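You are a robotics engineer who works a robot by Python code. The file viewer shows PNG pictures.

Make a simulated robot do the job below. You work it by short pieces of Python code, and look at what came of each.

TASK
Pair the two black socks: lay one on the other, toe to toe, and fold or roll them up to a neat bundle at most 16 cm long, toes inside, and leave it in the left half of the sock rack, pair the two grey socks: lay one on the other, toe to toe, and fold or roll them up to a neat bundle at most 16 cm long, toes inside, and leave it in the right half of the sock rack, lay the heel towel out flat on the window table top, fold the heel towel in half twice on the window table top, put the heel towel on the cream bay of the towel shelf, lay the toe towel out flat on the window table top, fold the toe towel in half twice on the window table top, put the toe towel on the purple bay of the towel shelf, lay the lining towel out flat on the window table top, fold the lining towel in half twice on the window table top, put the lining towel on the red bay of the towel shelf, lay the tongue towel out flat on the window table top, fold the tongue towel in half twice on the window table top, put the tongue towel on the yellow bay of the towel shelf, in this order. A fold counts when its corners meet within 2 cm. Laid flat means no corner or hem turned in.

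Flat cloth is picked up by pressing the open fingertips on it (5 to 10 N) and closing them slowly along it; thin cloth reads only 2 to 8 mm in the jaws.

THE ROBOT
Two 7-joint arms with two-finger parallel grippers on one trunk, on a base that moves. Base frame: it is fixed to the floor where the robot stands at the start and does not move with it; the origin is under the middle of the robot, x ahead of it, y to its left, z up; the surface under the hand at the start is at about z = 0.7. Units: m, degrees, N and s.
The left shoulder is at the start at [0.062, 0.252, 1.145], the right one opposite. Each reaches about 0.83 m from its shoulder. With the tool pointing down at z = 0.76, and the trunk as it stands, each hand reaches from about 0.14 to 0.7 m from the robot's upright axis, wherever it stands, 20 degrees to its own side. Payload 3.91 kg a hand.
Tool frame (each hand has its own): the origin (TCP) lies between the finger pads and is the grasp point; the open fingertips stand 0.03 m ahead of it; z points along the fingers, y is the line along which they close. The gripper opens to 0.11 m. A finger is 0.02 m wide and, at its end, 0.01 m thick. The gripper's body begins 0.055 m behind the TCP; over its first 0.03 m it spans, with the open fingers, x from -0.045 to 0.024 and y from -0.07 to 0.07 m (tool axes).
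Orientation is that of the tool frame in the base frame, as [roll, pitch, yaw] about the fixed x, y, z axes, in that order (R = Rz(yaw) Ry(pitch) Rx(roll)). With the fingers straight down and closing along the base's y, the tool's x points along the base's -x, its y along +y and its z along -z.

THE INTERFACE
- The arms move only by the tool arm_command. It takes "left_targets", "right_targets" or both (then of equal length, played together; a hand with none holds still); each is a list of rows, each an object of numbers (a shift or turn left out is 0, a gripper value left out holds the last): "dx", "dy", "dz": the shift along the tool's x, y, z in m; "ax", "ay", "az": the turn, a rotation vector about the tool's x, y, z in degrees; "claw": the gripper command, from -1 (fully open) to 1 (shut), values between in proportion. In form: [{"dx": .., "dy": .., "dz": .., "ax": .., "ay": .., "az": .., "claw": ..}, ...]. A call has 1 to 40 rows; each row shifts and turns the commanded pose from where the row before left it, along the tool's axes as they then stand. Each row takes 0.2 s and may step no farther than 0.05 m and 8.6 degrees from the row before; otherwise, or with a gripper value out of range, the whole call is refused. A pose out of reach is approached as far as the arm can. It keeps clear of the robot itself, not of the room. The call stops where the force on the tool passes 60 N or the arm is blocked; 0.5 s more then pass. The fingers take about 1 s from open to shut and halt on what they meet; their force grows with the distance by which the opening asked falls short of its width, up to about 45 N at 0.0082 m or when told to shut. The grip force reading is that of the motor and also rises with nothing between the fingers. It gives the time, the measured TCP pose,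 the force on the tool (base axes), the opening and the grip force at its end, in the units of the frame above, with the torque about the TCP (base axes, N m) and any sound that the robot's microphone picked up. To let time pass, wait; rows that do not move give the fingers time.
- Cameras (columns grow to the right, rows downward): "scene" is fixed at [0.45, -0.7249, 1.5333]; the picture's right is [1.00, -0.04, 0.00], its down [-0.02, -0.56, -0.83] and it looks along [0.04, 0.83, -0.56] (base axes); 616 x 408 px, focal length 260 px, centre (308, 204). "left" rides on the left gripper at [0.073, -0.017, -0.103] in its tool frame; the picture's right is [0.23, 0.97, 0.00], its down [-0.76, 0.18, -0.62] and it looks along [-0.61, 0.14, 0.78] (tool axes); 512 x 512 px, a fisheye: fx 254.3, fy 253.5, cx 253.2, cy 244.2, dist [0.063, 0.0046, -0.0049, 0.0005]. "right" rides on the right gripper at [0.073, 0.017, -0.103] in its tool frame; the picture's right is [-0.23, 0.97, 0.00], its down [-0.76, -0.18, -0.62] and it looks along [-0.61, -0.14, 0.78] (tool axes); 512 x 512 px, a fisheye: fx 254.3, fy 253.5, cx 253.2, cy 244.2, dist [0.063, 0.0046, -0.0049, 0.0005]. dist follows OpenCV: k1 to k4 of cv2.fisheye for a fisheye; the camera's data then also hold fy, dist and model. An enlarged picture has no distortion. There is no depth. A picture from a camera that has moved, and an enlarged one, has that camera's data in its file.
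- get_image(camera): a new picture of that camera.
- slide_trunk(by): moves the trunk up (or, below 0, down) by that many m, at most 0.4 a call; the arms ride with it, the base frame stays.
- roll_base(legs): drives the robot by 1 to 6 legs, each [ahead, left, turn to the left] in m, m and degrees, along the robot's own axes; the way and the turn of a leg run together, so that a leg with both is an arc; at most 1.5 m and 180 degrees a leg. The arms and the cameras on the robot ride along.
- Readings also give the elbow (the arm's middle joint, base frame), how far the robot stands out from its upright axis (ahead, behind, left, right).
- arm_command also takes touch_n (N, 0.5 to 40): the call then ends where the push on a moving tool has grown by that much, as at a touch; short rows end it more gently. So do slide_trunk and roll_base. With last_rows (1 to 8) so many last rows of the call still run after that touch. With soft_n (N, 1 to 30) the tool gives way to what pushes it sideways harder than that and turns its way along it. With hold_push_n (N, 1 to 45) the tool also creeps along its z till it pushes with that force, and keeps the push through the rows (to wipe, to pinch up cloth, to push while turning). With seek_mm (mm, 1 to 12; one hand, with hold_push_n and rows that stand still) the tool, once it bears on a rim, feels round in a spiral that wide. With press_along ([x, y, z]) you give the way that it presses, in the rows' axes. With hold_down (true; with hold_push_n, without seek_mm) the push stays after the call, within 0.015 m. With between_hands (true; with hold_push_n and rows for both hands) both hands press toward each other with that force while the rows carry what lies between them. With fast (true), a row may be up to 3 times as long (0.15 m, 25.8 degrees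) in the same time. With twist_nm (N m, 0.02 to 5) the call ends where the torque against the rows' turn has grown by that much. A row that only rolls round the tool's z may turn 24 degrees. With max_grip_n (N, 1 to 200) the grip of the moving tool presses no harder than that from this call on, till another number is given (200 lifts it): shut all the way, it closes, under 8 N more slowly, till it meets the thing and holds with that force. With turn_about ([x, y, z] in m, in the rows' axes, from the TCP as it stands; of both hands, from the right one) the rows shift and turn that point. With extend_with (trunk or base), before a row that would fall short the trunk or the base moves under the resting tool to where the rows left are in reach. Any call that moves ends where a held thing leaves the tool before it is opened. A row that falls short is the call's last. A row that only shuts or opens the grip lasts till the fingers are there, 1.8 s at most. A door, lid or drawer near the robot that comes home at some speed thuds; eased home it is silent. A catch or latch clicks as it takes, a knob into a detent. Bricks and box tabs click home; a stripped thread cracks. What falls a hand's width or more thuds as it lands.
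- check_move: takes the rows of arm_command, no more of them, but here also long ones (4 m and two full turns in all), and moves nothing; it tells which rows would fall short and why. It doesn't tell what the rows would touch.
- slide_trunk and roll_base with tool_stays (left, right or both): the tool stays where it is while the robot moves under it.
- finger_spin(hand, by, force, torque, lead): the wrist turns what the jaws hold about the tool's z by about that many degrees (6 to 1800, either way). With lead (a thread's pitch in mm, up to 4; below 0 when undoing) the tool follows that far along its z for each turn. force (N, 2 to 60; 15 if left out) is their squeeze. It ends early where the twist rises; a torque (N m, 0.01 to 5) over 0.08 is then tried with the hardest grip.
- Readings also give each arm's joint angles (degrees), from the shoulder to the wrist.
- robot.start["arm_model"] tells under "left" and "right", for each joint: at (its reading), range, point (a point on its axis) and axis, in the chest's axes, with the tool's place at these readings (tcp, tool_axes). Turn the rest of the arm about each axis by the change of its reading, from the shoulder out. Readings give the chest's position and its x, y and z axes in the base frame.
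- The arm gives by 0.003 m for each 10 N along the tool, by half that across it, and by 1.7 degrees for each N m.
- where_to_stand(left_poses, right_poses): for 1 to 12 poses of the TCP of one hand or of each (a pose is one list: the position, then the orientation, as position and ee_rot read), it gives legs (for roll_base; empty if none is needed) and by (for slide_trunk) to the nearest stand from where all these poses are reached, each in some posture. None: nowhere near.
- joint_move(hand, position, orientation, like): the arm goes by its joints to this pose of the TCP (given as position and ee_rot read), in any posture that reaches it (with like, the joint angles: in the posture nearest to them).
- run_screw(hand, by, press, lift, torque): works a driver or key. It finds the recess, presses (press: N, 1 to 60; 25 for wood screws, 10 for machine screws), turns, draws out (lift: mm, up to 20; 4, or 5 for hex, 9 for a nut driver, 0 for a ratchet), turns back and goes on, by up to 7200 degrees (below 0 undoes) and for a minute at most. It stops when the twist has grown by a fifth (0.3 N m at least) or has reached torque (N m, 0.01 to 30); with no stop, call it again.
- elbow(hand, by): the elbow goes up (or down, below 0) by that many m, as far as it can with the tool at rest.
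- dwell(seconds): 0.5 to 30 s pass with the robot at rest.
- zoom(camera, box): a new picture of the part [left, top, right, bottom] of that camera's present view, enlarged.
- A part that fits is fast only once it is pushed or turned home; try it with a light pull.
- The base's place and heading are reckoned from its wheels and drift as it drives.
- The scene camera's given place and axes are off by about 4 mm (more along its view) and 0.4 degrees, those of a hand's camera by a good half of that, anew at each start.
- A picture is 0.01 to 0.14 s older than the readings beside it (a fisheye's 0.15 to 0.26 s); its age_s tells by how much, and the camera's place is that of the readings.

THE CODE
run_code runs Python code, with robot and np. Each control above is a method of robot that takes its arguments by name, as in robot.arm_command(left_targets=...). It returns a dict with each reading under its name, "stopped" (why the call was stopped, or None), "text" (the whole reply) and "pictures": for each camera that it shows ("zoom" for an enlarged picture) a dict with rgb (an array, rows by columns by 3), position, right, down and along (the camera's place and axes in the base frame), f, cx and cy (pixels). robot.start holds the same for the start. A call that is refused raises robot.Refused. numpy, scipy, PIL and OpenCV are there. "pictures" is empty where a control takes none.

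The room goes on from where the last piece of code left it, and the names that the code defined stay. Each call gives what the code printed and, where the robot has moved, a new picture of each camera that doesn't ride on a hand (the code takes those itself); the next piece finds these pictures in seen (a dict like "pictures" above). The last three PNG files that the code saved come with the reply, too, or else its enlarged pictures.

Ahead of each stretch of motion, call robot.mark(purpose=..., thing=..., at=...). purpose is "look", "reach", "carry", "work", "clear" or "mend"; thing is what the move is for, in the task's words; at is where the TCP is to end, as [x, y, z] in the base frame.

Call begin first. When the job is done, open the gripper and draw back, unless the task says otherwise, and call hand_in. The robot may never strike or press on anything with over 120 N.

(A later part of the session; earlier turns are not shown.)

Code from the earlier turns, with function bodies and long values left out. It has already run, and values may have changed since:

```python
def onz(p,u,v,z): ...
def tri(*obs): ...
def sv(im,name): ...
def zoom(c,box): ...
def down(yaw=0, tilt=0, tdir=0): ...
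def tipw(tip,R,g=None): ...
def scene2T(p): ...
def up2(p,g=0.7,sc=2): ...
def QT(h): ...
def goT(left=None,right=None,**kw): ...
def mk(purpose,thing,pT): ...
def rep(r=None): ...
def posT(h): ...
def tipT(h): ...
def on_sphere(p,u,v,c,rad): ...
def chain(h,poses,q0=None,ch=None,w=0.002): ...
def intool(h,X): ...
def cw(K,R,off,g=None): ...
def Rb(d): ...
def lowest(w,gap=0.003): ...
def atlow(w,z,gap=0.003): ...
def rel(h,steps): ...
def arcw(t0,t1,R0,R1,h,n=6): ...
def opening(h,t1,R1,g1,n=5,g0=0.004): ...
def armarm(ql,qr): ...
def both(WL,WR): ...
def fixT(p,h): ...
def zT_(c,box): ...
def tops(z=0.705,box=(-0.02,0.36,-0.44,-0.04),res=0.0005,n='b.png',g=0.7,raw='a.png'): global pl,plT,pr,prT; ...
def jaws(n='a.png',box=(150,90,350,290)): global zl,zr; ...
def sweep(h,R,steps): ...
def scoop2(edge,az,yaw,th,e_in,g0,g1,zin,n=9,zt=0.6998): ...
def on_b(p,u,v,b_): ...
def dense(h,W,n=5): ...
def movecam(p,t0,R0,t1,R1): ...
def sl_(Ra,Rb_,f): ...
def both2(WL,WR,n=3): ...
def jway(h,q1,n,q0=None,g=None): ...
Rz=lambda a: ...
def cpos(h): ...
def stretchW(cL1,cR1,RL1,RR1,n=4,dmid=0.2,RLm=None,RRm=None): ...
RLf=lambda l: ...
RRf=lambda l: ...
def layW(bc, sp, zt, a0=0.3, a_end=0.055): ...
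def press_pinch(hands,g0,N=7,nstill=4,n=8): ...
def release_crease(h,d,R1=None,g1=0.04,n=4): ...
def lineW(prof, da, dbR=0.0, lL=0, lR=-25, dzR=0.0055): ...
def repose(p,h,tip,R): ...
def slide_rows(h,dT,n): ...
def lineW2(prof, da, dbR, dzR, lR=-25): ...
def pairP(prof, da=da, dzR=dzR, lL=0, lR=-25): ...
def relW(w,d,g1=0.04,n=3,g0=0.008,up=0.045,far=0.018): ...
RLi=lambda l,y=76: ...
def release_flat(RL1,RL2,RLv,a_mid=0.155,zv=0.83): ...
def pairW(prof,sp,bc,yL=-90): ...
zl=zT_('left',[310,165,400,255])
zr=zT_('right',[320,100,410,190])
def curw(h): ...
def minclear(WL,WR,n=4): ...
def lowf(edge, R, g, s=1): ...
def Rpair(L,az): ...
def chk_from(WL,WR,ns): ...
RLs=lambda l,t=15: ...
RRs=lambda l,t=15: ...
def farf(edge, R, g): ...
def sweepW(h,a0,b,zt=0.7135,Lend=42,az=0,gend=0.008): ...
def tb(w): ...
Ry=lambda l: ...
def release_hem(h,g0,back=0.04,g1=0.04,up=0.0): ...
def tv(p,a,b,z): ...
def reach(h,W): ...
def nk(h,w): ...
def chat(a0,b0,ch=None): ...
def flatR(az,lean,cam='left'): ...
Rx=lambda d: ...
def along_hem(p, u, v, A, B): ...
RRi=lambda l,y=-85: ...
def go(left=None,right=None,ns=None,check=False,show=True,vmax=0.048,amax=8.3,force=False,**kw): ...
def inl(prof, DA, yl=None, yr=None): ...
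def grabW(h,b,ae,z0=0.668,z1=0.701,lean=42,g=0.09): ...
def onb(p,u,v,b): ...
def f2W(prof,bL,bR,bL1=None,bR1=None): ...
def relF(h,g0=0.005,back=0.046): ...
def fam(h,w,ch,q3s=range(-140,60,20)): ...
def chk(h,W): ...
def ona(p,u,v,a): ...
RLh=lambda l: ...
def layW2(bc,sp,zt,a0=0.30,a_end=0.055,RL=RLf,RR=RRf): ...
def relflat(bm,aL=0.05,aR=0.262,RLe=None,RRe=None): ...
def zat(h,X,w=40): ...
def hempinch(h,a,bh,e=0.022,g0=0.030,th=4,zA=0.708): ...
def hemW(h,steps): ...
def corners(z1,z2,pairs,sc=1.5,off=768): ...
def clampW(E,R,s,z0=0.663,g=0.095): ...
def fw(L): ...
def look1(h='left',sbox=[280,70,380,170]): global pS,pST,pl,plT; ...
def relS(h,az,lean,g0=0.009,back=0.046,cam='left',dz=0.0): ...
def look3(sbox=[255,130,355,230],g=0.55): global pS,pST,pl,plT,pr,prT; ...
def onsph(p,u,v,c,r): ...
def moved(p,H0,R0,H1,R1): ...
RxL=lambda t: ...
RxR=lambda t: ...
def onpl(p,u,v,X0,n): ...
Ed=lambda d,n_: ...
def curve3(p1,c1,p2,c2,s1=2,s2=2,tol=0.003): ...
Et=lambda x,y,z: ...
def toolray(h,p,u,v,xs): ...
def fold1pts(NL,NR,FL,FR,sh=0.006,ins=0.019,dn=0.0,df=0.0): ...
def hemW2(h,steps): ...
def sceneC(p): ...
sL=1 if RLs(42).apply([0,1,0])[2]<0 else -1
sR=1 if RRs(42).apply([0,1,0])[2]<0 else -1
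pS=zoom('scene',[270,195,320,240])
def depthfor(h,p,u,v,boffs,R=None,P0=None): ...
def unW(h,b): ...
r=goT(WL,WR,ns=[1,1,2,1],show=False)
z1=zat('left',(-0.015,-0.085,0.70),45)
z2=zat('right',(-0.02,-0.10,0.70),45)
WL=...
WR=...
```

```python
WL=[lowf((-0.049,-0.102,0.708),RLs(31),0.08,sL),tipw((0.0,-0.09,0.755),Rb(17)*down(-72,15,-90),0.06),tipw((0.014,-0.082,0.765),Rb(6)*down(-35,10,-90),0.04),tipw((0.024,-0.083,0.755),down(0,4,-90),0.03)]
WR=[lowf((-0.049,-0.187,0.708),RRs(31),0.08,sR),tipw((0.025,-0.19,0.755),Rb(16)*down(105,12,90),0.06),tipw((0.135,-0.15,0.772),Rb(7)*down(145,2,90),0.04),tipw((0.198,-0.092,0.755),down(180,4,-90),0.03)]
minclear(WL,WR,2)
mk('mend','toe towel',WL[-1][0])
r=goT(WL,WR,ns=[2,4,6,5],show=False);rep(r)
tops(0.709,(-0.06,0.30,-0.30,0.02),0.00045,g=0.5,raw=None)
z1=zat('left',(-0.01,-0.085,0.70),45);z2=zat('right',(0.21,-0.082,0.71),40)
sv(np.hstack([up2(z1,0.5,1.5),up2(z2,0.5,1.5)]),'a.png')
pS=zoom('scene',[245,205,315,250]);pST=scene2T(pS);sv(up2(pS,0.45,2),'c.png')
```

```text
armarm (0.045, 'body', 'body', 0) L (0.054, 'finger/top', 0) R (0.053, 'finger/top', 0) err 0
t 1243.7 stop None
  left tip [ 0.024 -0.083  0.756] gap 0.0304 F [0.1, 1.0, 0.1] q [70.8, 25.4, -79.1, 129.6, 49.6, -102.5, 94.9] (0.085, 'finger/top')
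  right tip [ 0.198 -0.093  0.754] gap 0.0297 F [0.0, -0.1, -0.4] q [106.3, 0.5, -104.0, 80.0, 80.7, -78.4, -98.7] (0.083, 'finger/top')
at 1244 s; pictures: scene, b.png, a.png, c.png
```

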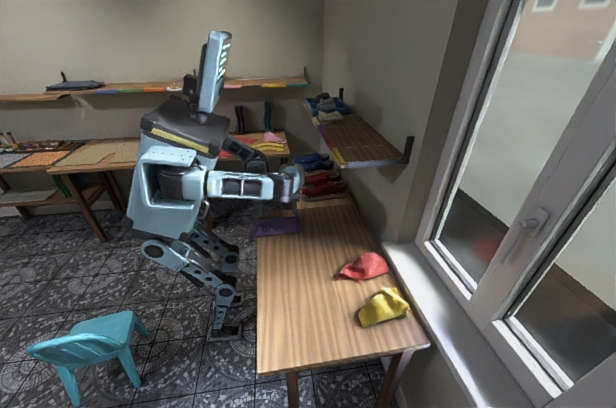

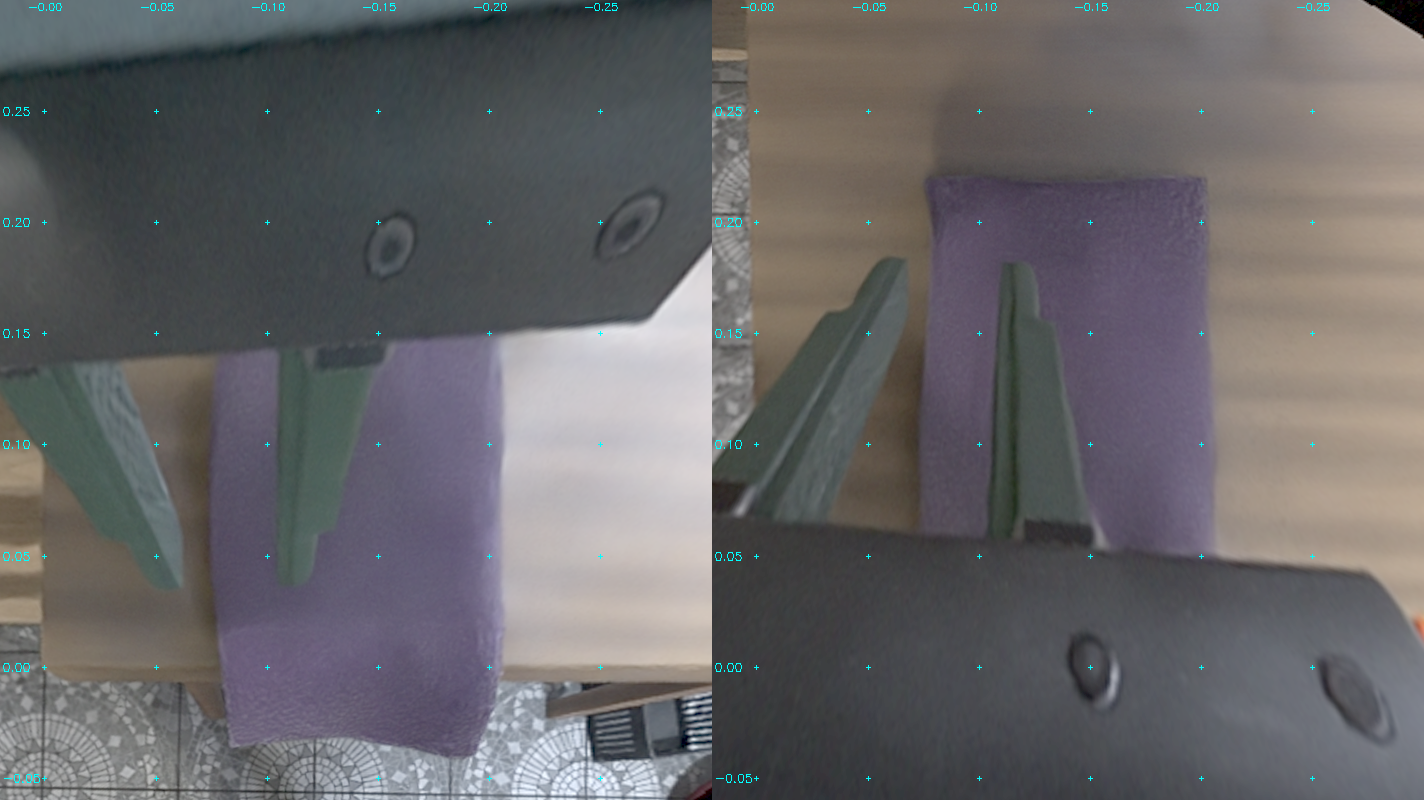

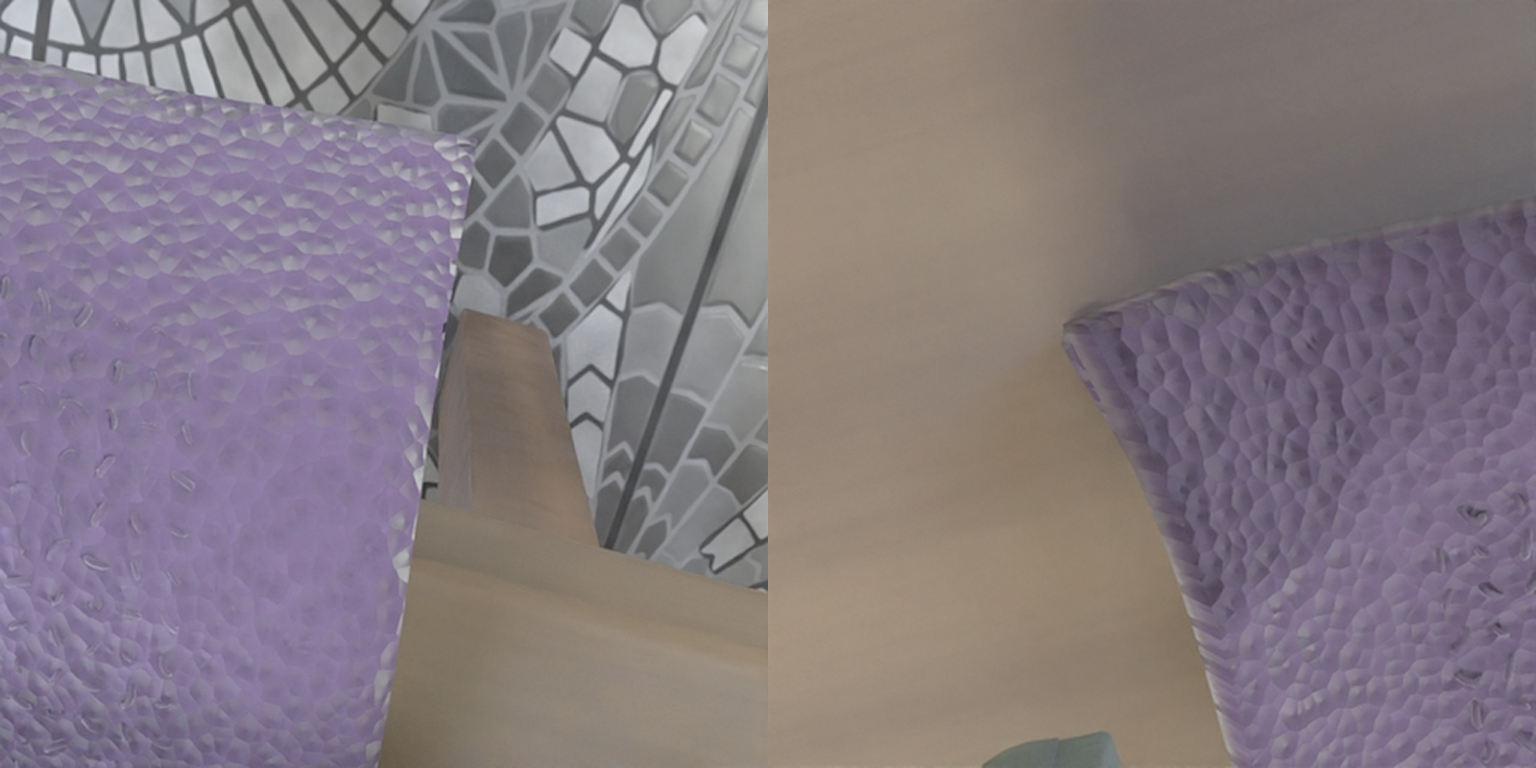

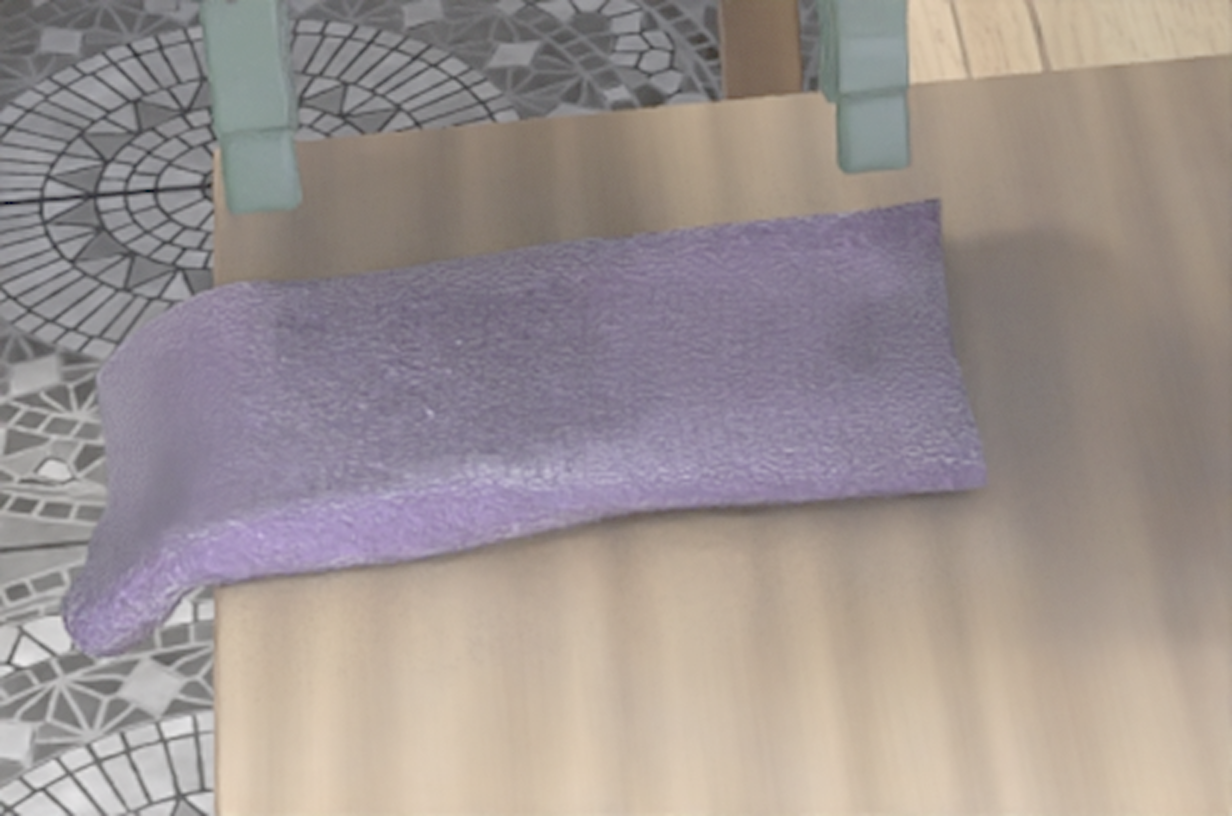

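```python
import inspect
rep()
tops(0.708,(-0.08,0.30,-0.26,0.02),0.0005,g=0.55)
```

```text
t 1243.7 stop None
  left tip [ 0.024 -0.083  0.756] gap 0.0304 F [0.1, 1.0, 0.1] q [70.8, 25.4, -79.1, 129.6, 49.6, -102.5, 94.9] (0.085, 'finger/top')
  right tip [ 0.198 -0.093  0.754] gap 0.0297 F [0.0, -0.1, -0.4] q [106.3, 0.5, -104.0, 80.0, 80.7, -78.4, -98.7] (0.083, 'finger/top')
at 1244 s; pictures: b.png, a.png
```

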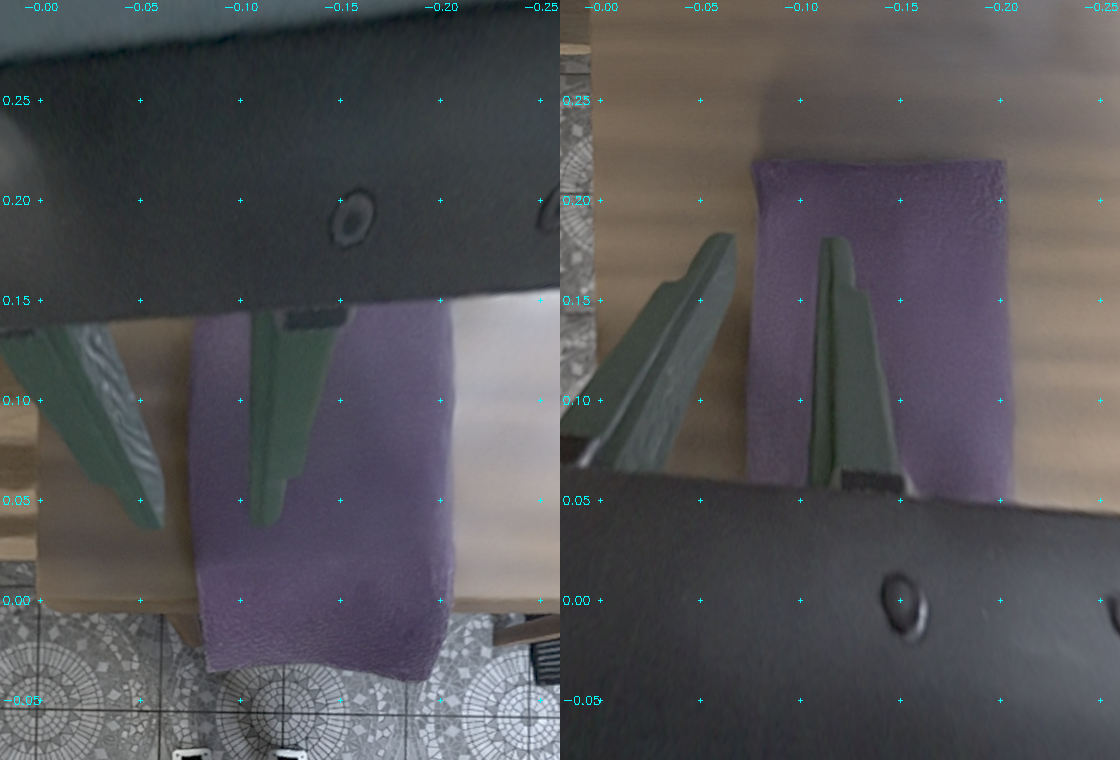

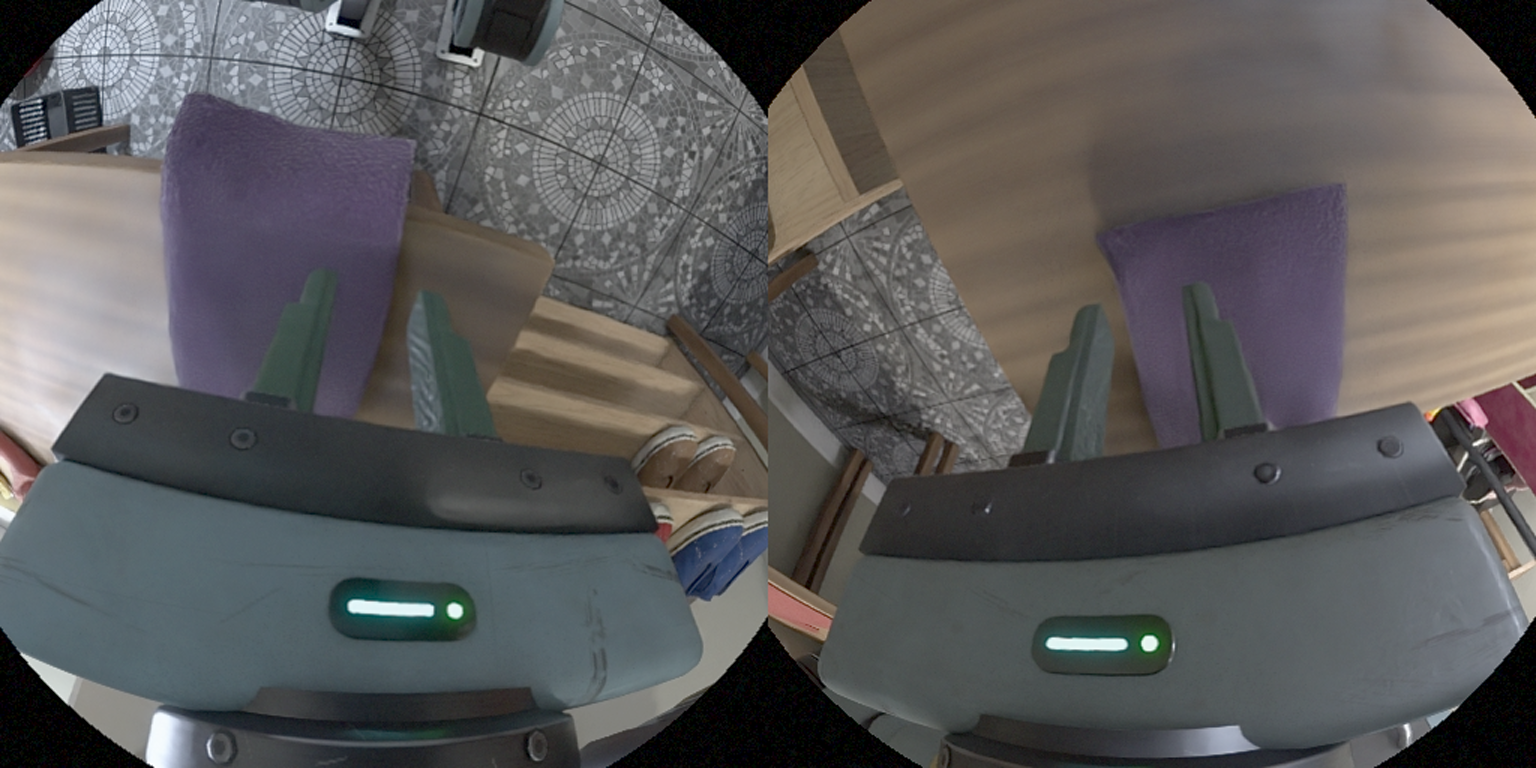

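```python
pL,cL=hempinch('left',0.022,-0.078);pR,cR=hempinch('right',0.195,-0.080)
mk('mend','toe towel',cL[-1][0])
r=goT(pL+cL,pR+cR,ns=[2,2]+[1]*6+[2],show=False);rep(r)
jaws()
```

```text
[-0.   -1.    0.07]
[-0.   -1.    0.07]
t 1246.6 stop None
  left tip [ 0.022 -0.101  0.708] gap 0.0 F [0.1, 0.2, 0.8] q [67.1, 23.6, -82.6, 122.7, 43.2, -97.3, 92.1] (0.037, 'finger/top')
  right tip [ 0.195 -0.1    0.709] gap 0.0026 F [-0.6, -0.6, 0.3] q [102.7, 0.3, -107.4, 77.2, 78.0, -74.2, -99.5] (0.038, 'finger/top')
at 1247 s; pictures: scene, a.png
```

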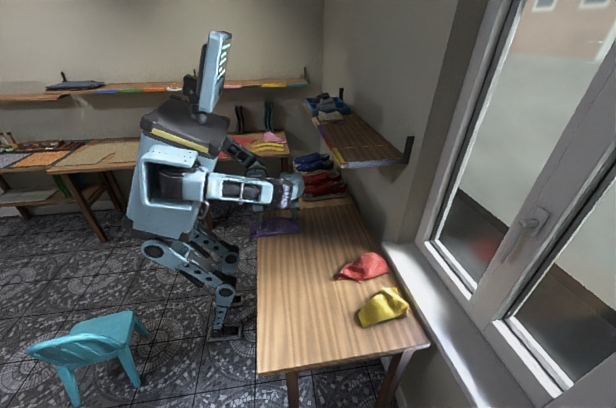

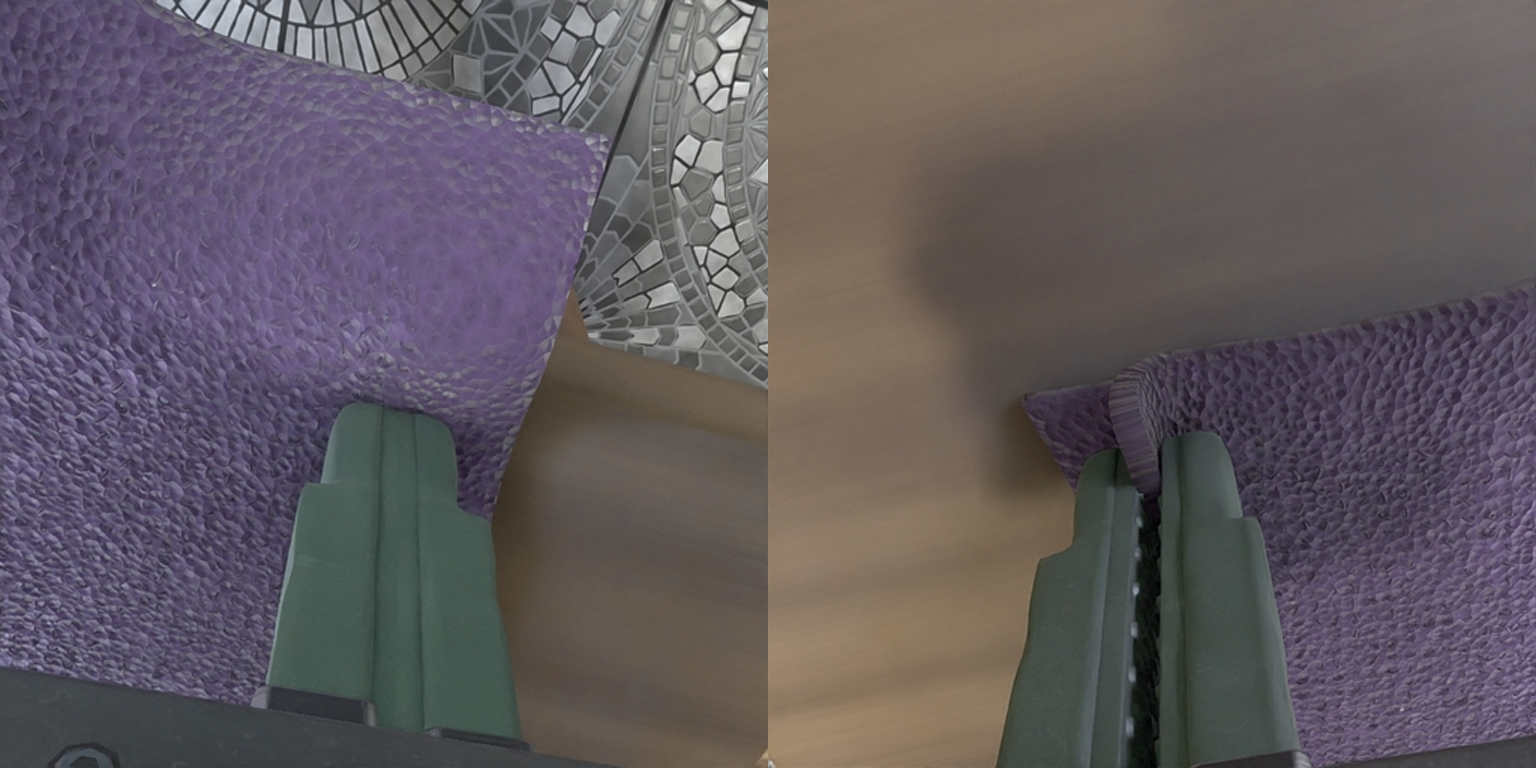

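```python
tops(0.706,(-0.08,0.10,-0.18,-0.02),0.00025,g=0.55)
```

```text
at 1247 s; pictures: b.png, a.png
```

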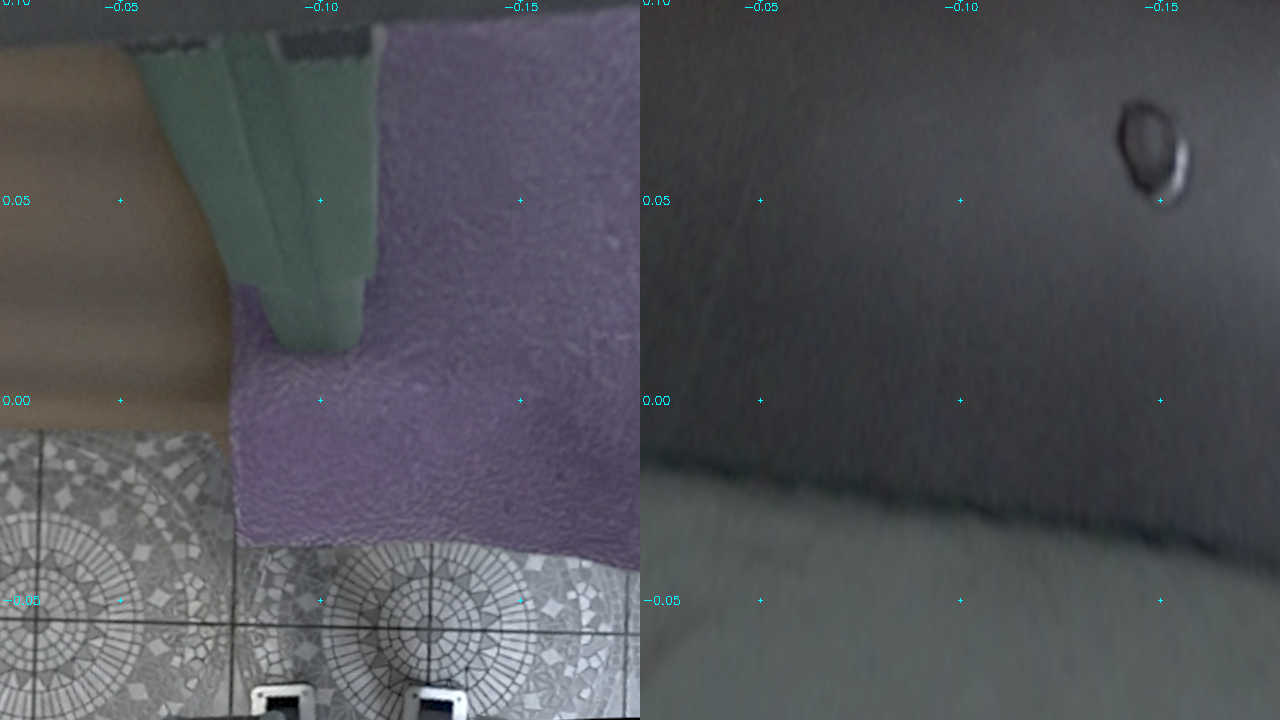

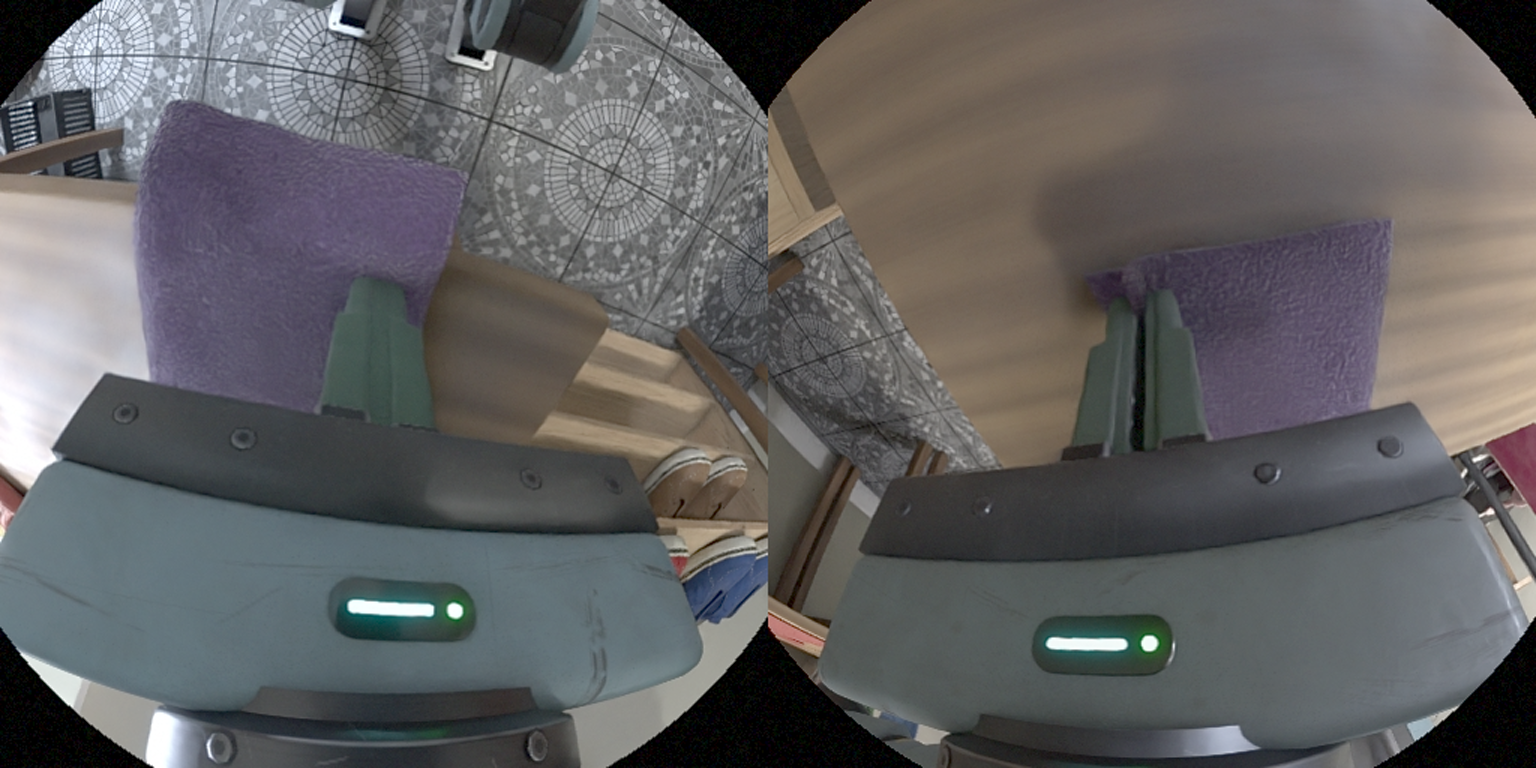

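```python
pL,cL=hempinch('left',0.022,-0.078,g0=0.027,th=13,zA=0.7078)
R=pL[0][1]
w0=lowf((0.022,-0.100,0.715),sl_(QT('left'),R,0.4),0.006,-1)
w1=lowf((0.022,-0.100,0.715),R,0.027,-1)
mk('mend','toe towel',cL[-1][0])
r=goT([w0,w1,pL[1]]+cL,None,ns=[1,2,2]+[1]*6+[2],show=False);rep(r)
jaws()
```

```text
[-0.   -0.97  0.22]
t 1249.8 stop None
  left tip [ 0.022 -0.093  0.709] gap 0.003 F [0.0, 0.9, 1.3] q [64.7, 30.9, -80.5, 126.4, 42.9, -86.1, 88.4] (0.033, 'finger/top')
  right tip [ 0.195 -0.1    0.71 ] gap 0.0026 F [-0.4, 0.1, 0.9] q [102.7, 0.2, -107.3, 77.2, 78.0, -74.2, -99.5] (0.039, 'finger/top')
at 1250 s; pictures: scene, a.png
```

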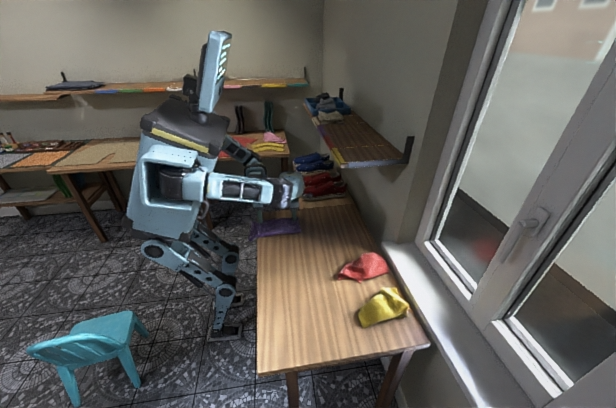

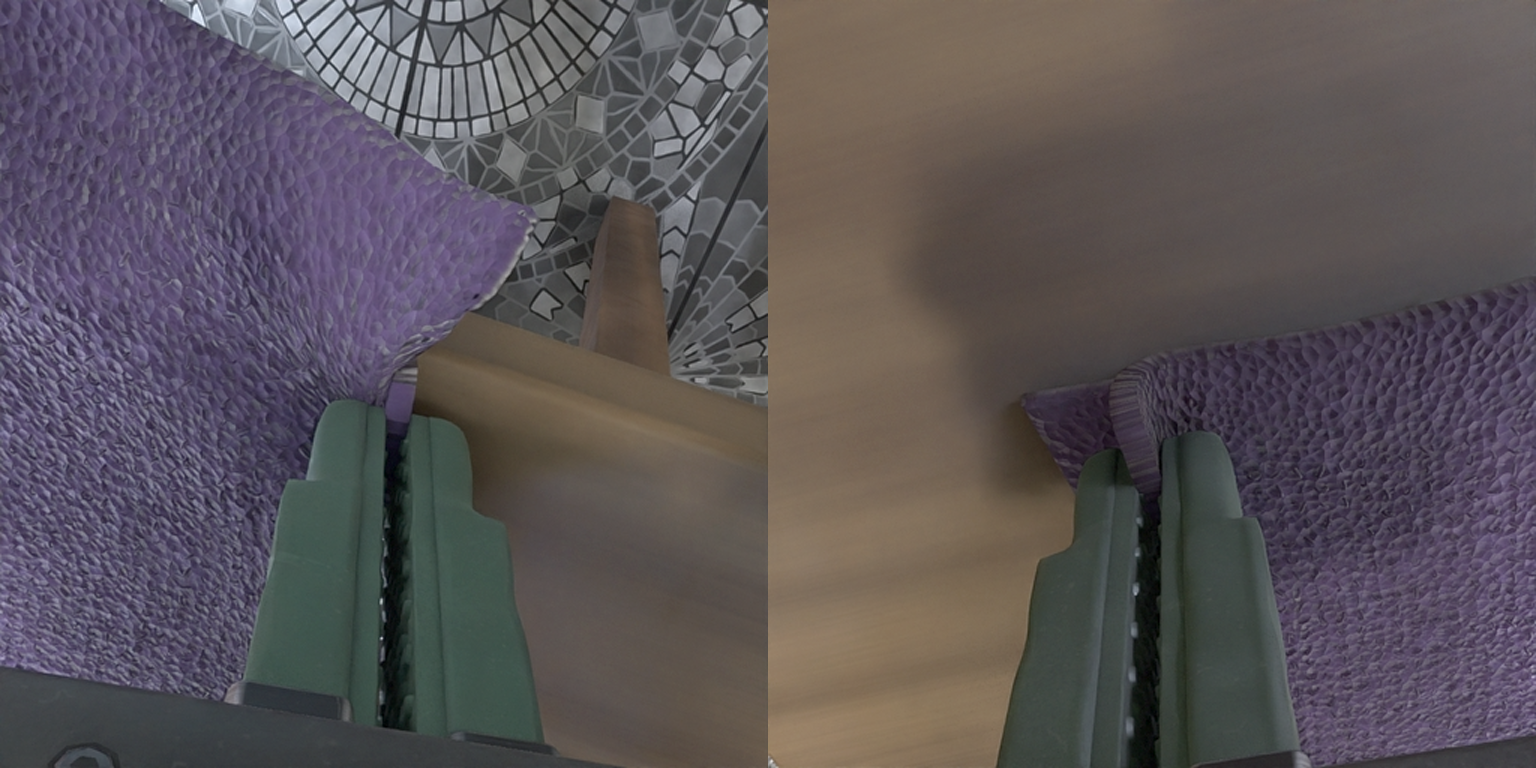

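```python
A0={h:tipT(h)+QT(h).apply([0,(-1 if h=='left' else 1)*0.0013,0]) for h in('left','right')};print(A0)
WL=hemW2('left',[(0.002,-0.004,0.722,10,0),(0.005,-0.012,0.736,6,0)]);WR=hemW2('right',[(0.002,-0.002,0.722,5,0),(0.005,-0.006,0.736,6,0)])
mk('mend','toe towel',WL[-1][0])
r=goT(WL,WR,ns=[1,2],show=False);rep(r)
tops(0.704,(-0.08,0.26,-0.24,-0.02),0.0004,g=0.55)
```

```text
{'left': array([ 0.02199158, -0.09433307,  0.70890374]), 'right': array([ 0.19521631, -0.10121799,  0.70986977])}
t 1251.0 stop None
  left tip [ 0.028 -0.105  0.733] gap 0.003 F [-0.3, -0.5, -0.5] q [69.0, 23.1, -80.3, 124.9, 46.3, -98.6, 93.1] (0.062, 'finger/top')
  right tip [ 0.201 -0.105  0.735] gap 0.0026 F [0.6, -0.8, -0.2] q [105.1, 0.7, -105.9, 78.4, 79.9, -77.8, -99.9] (0.062, 'finger/top')
at 1251 s; pictures: scene, b.png, a.png
```

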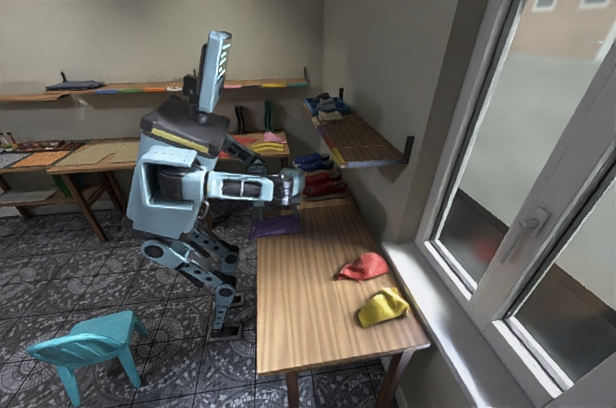

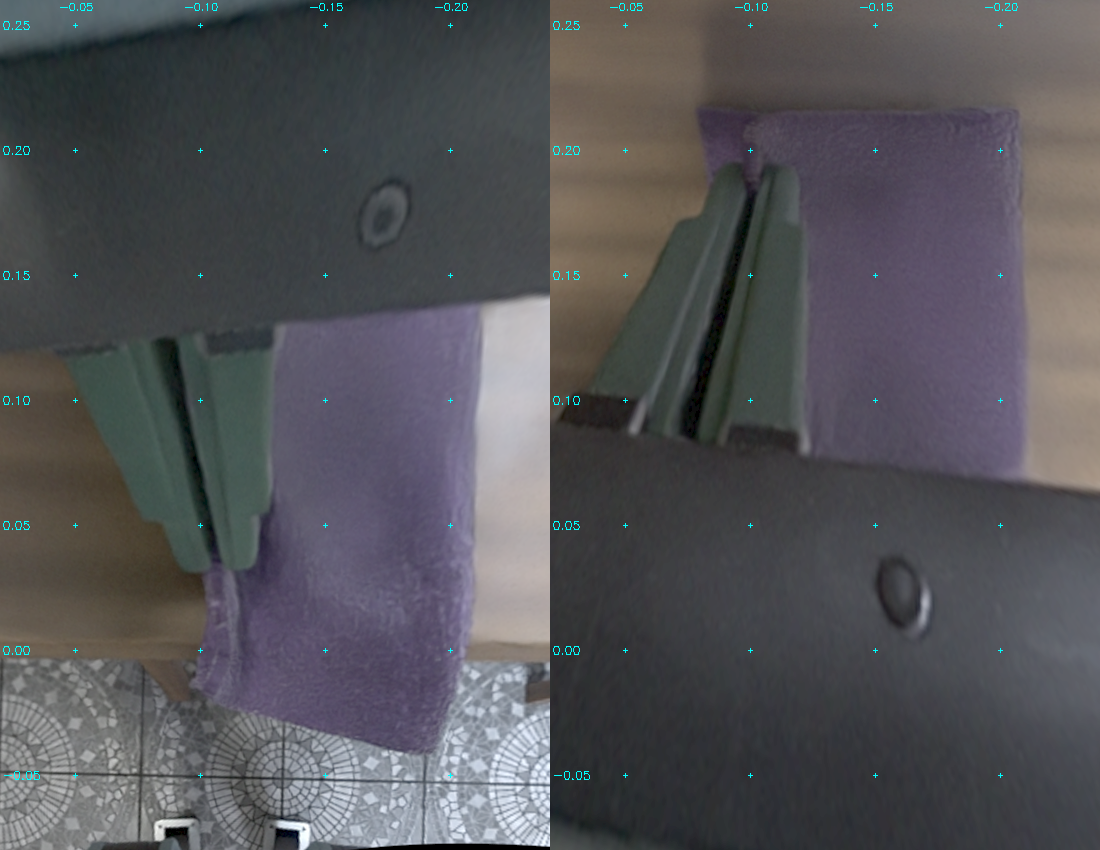

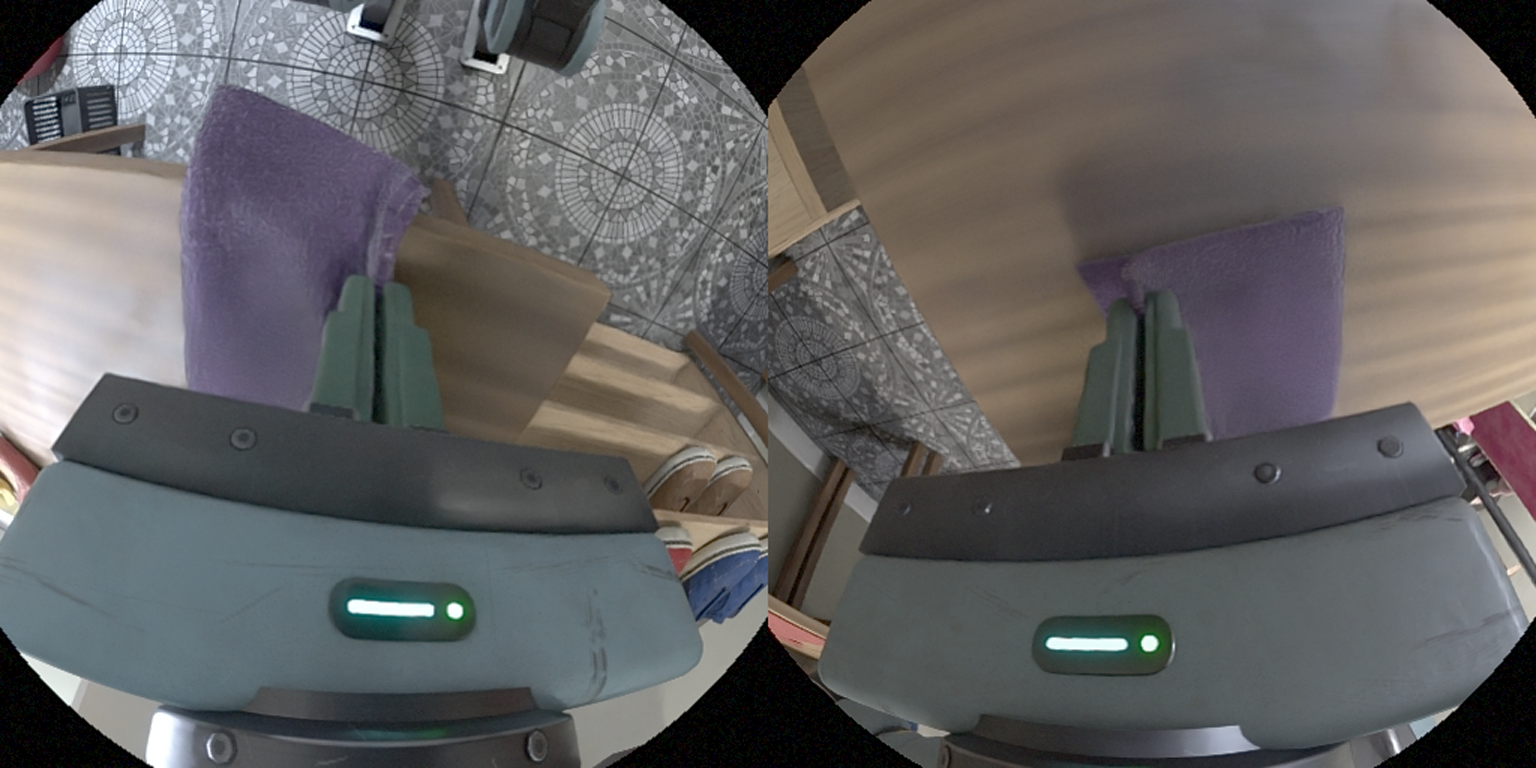

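```python
z1=zat('left',np.array([-0.005,-0.105,0.705]),50);pS=zoom('scene',[235,200,305,250]);pST=sceneC(scene2T(pS))
sv(up2(z1,0.55,2),'a.png');sv(up2(pS,0.5,2),'b.png')
```

```text
at 1251 s; pictures: a.png, b.png
```

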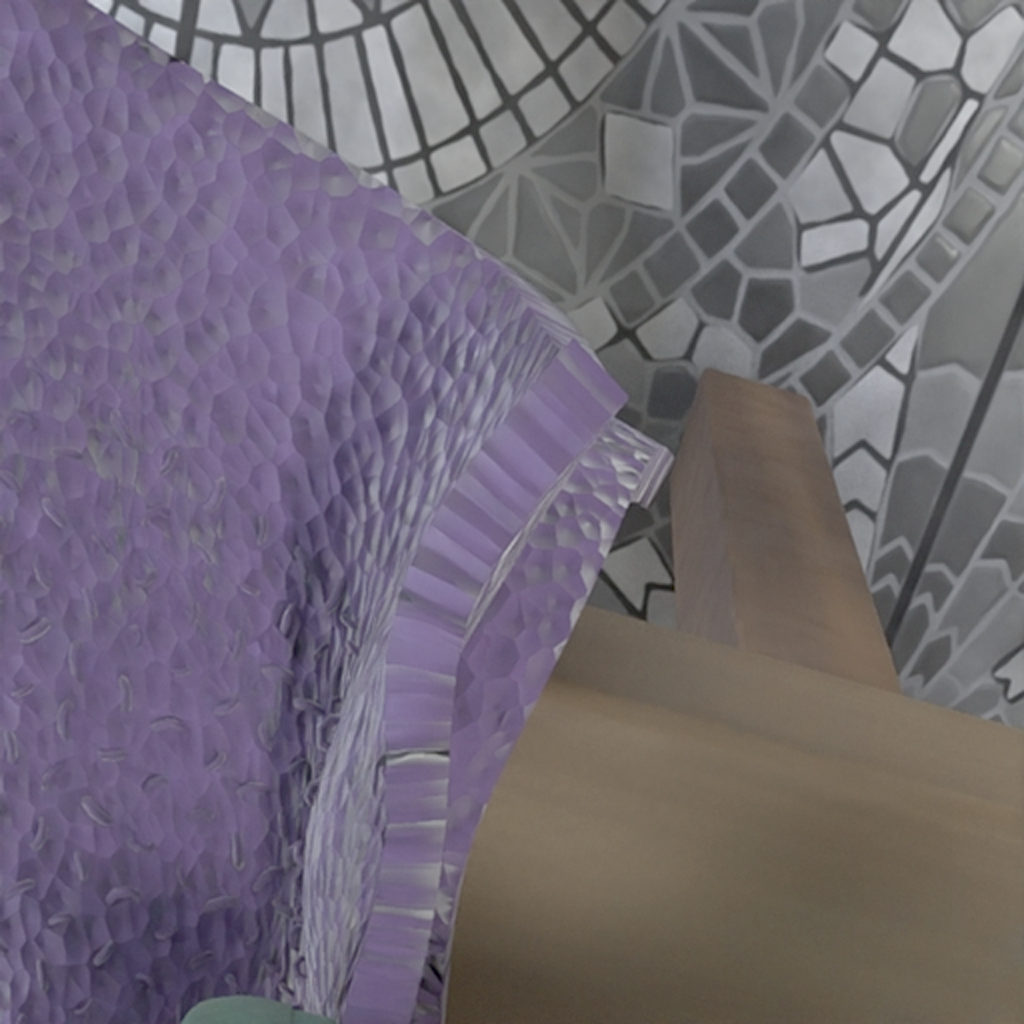

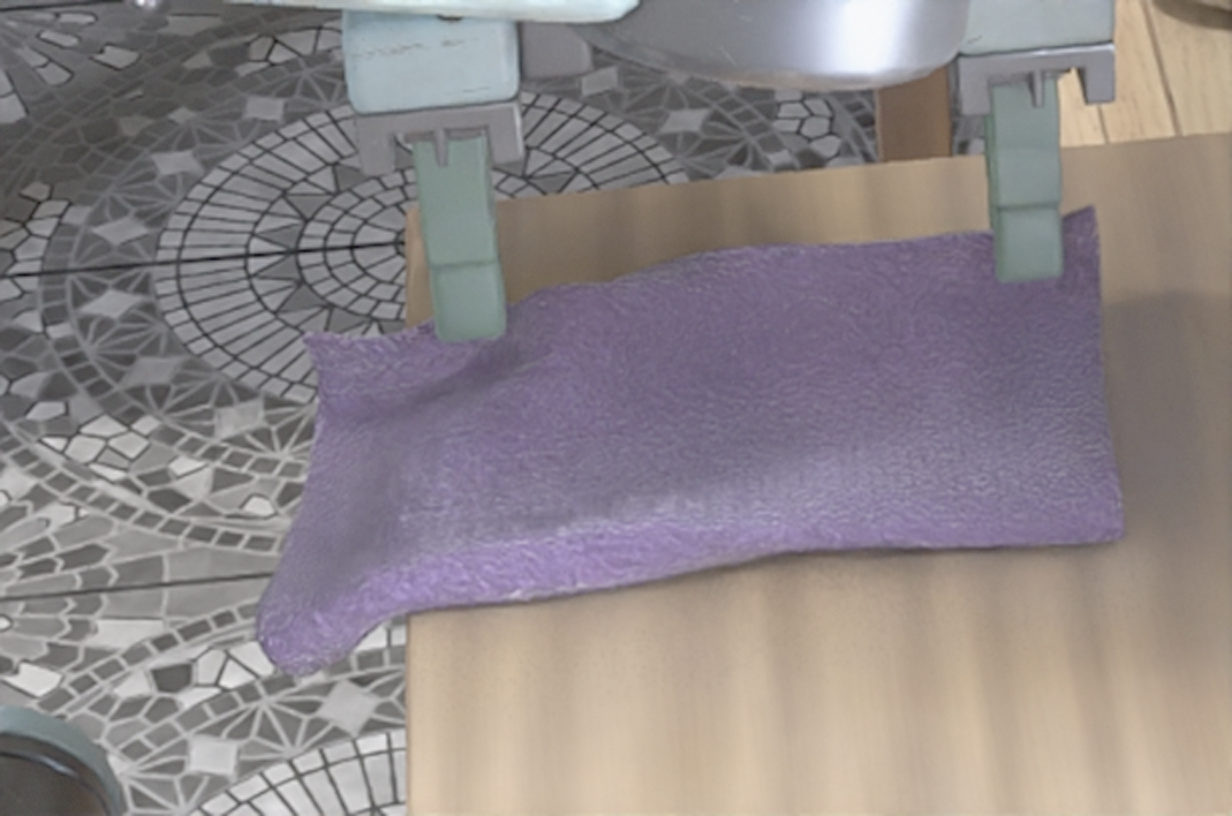

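```python
for uv in[(670,455),(580,610),(550,680),(480,820),(450,950)]:
    print(uv,[onz(z1,uv[0]/2,uv[1]/2,z).round(3) for z in(0.703,0.696,0.69,0.685)])
print('edge',onz(z1,600/2,610/2,0.70),onz(z1,1000/2,730/2,0.70),onz(z1,600/2,700/2,0.7005))
print('top near',tri((z1,600/2,370/2),(pST,308/2,335/2)))
z2=zat('right',np.array([0.21,-0.095,0.71]),40);sv(up2(z2,0.55,2),'a.png')
```

```text
(670, 455) [array([-0.014, -0.096,  0.703]), array([-0.013, -0.095,  0.696]), array([-0.012, -0.095,  0.69 ]), array([-0.011, -0.094,  0.685])]
(580, 610) [array([-0.003, -0.099,  0.703]), array([-0.001, -0.098,  0.696]), array([ 0.001, -0.098,  0.69 ]), array([ 0.002, -0.098,  0.685])]
(550, 680) [array([ 0.003, -0.099,  0.703]), array([ 0.005, -0.099,  0.696]), array([ 0.006, -0.099,  0.69 ]), array([ 0.008, -0.098,  0.685])]
(480, 820) [array([ 0.014, -0.102,  0.703]), array([ 0.017, -0.101,  0.696]), array([ 0.019, -0.101,  0.69 ]), array([ 0.02 , -0.101,  0.685])]
(450, 950) [array([ 0.025, -0.101,  0.703]), array([ 0.028, -0.101,  0.696]), array([ 0.03 , -0.101,  0.69 ]), array([ 0.032, -0.101,  0.685])]
edge [-0.00233554 -0.09705919  0.7       ] [-0.00173498 -0.06555972  0.7       ] [ 0.00374726 -0.0951897   0.7005    ]
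top near (array([-0.0236, -0.1031,  0.7344]), [0.0007, 0.0007])
at 1251 s; pictures: a.png
```

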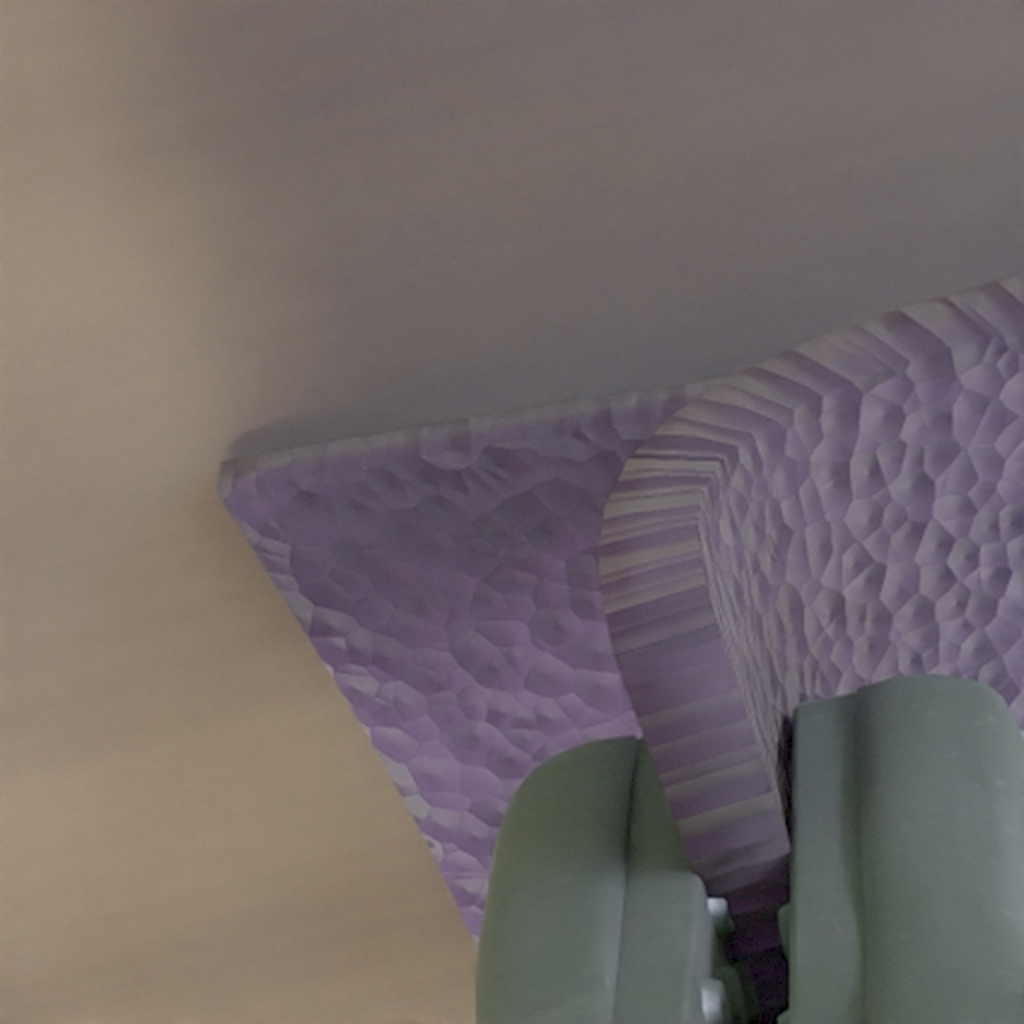

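```python
WL=hemW2('left',[(0.004,-0.030,0.758,0,0),(0.002,-0.058,0.782,-6,0)]);WR=hemW2('right',[(0.004,-0.024,0.758,0,0),(0.002,-0.052,0.782,-6,0)])
mk('mend','toe towel',WL[-1][0])
r=goT(WL,WR,ns=[2,2],show=False);rep(r)
tops(0.704,(-0.08,0.26,-0.24,-0.02),0.0004,g=0.55)
```

```text
t 1252.9 stop None
  left tip [ 0.022 -0.153  0.783] gap 0.003 F [-0.1, 0.2, 0.0] q [86.3, 6.5, -89.1, 116.4, 62.8, -106.1, 108.1] (0.112, 'finger/top')
  right tip [ 0.196 -0.151  0.78 ] gap 0.0026 F [0.1, -0.1, -0.1] q [108.1, 17.7, -101.2, 97.0, 80.2, -71.7, -99.9] (0.109, 'finger/top')
at 1253 s; pictures: scene, b.png, a.png
```

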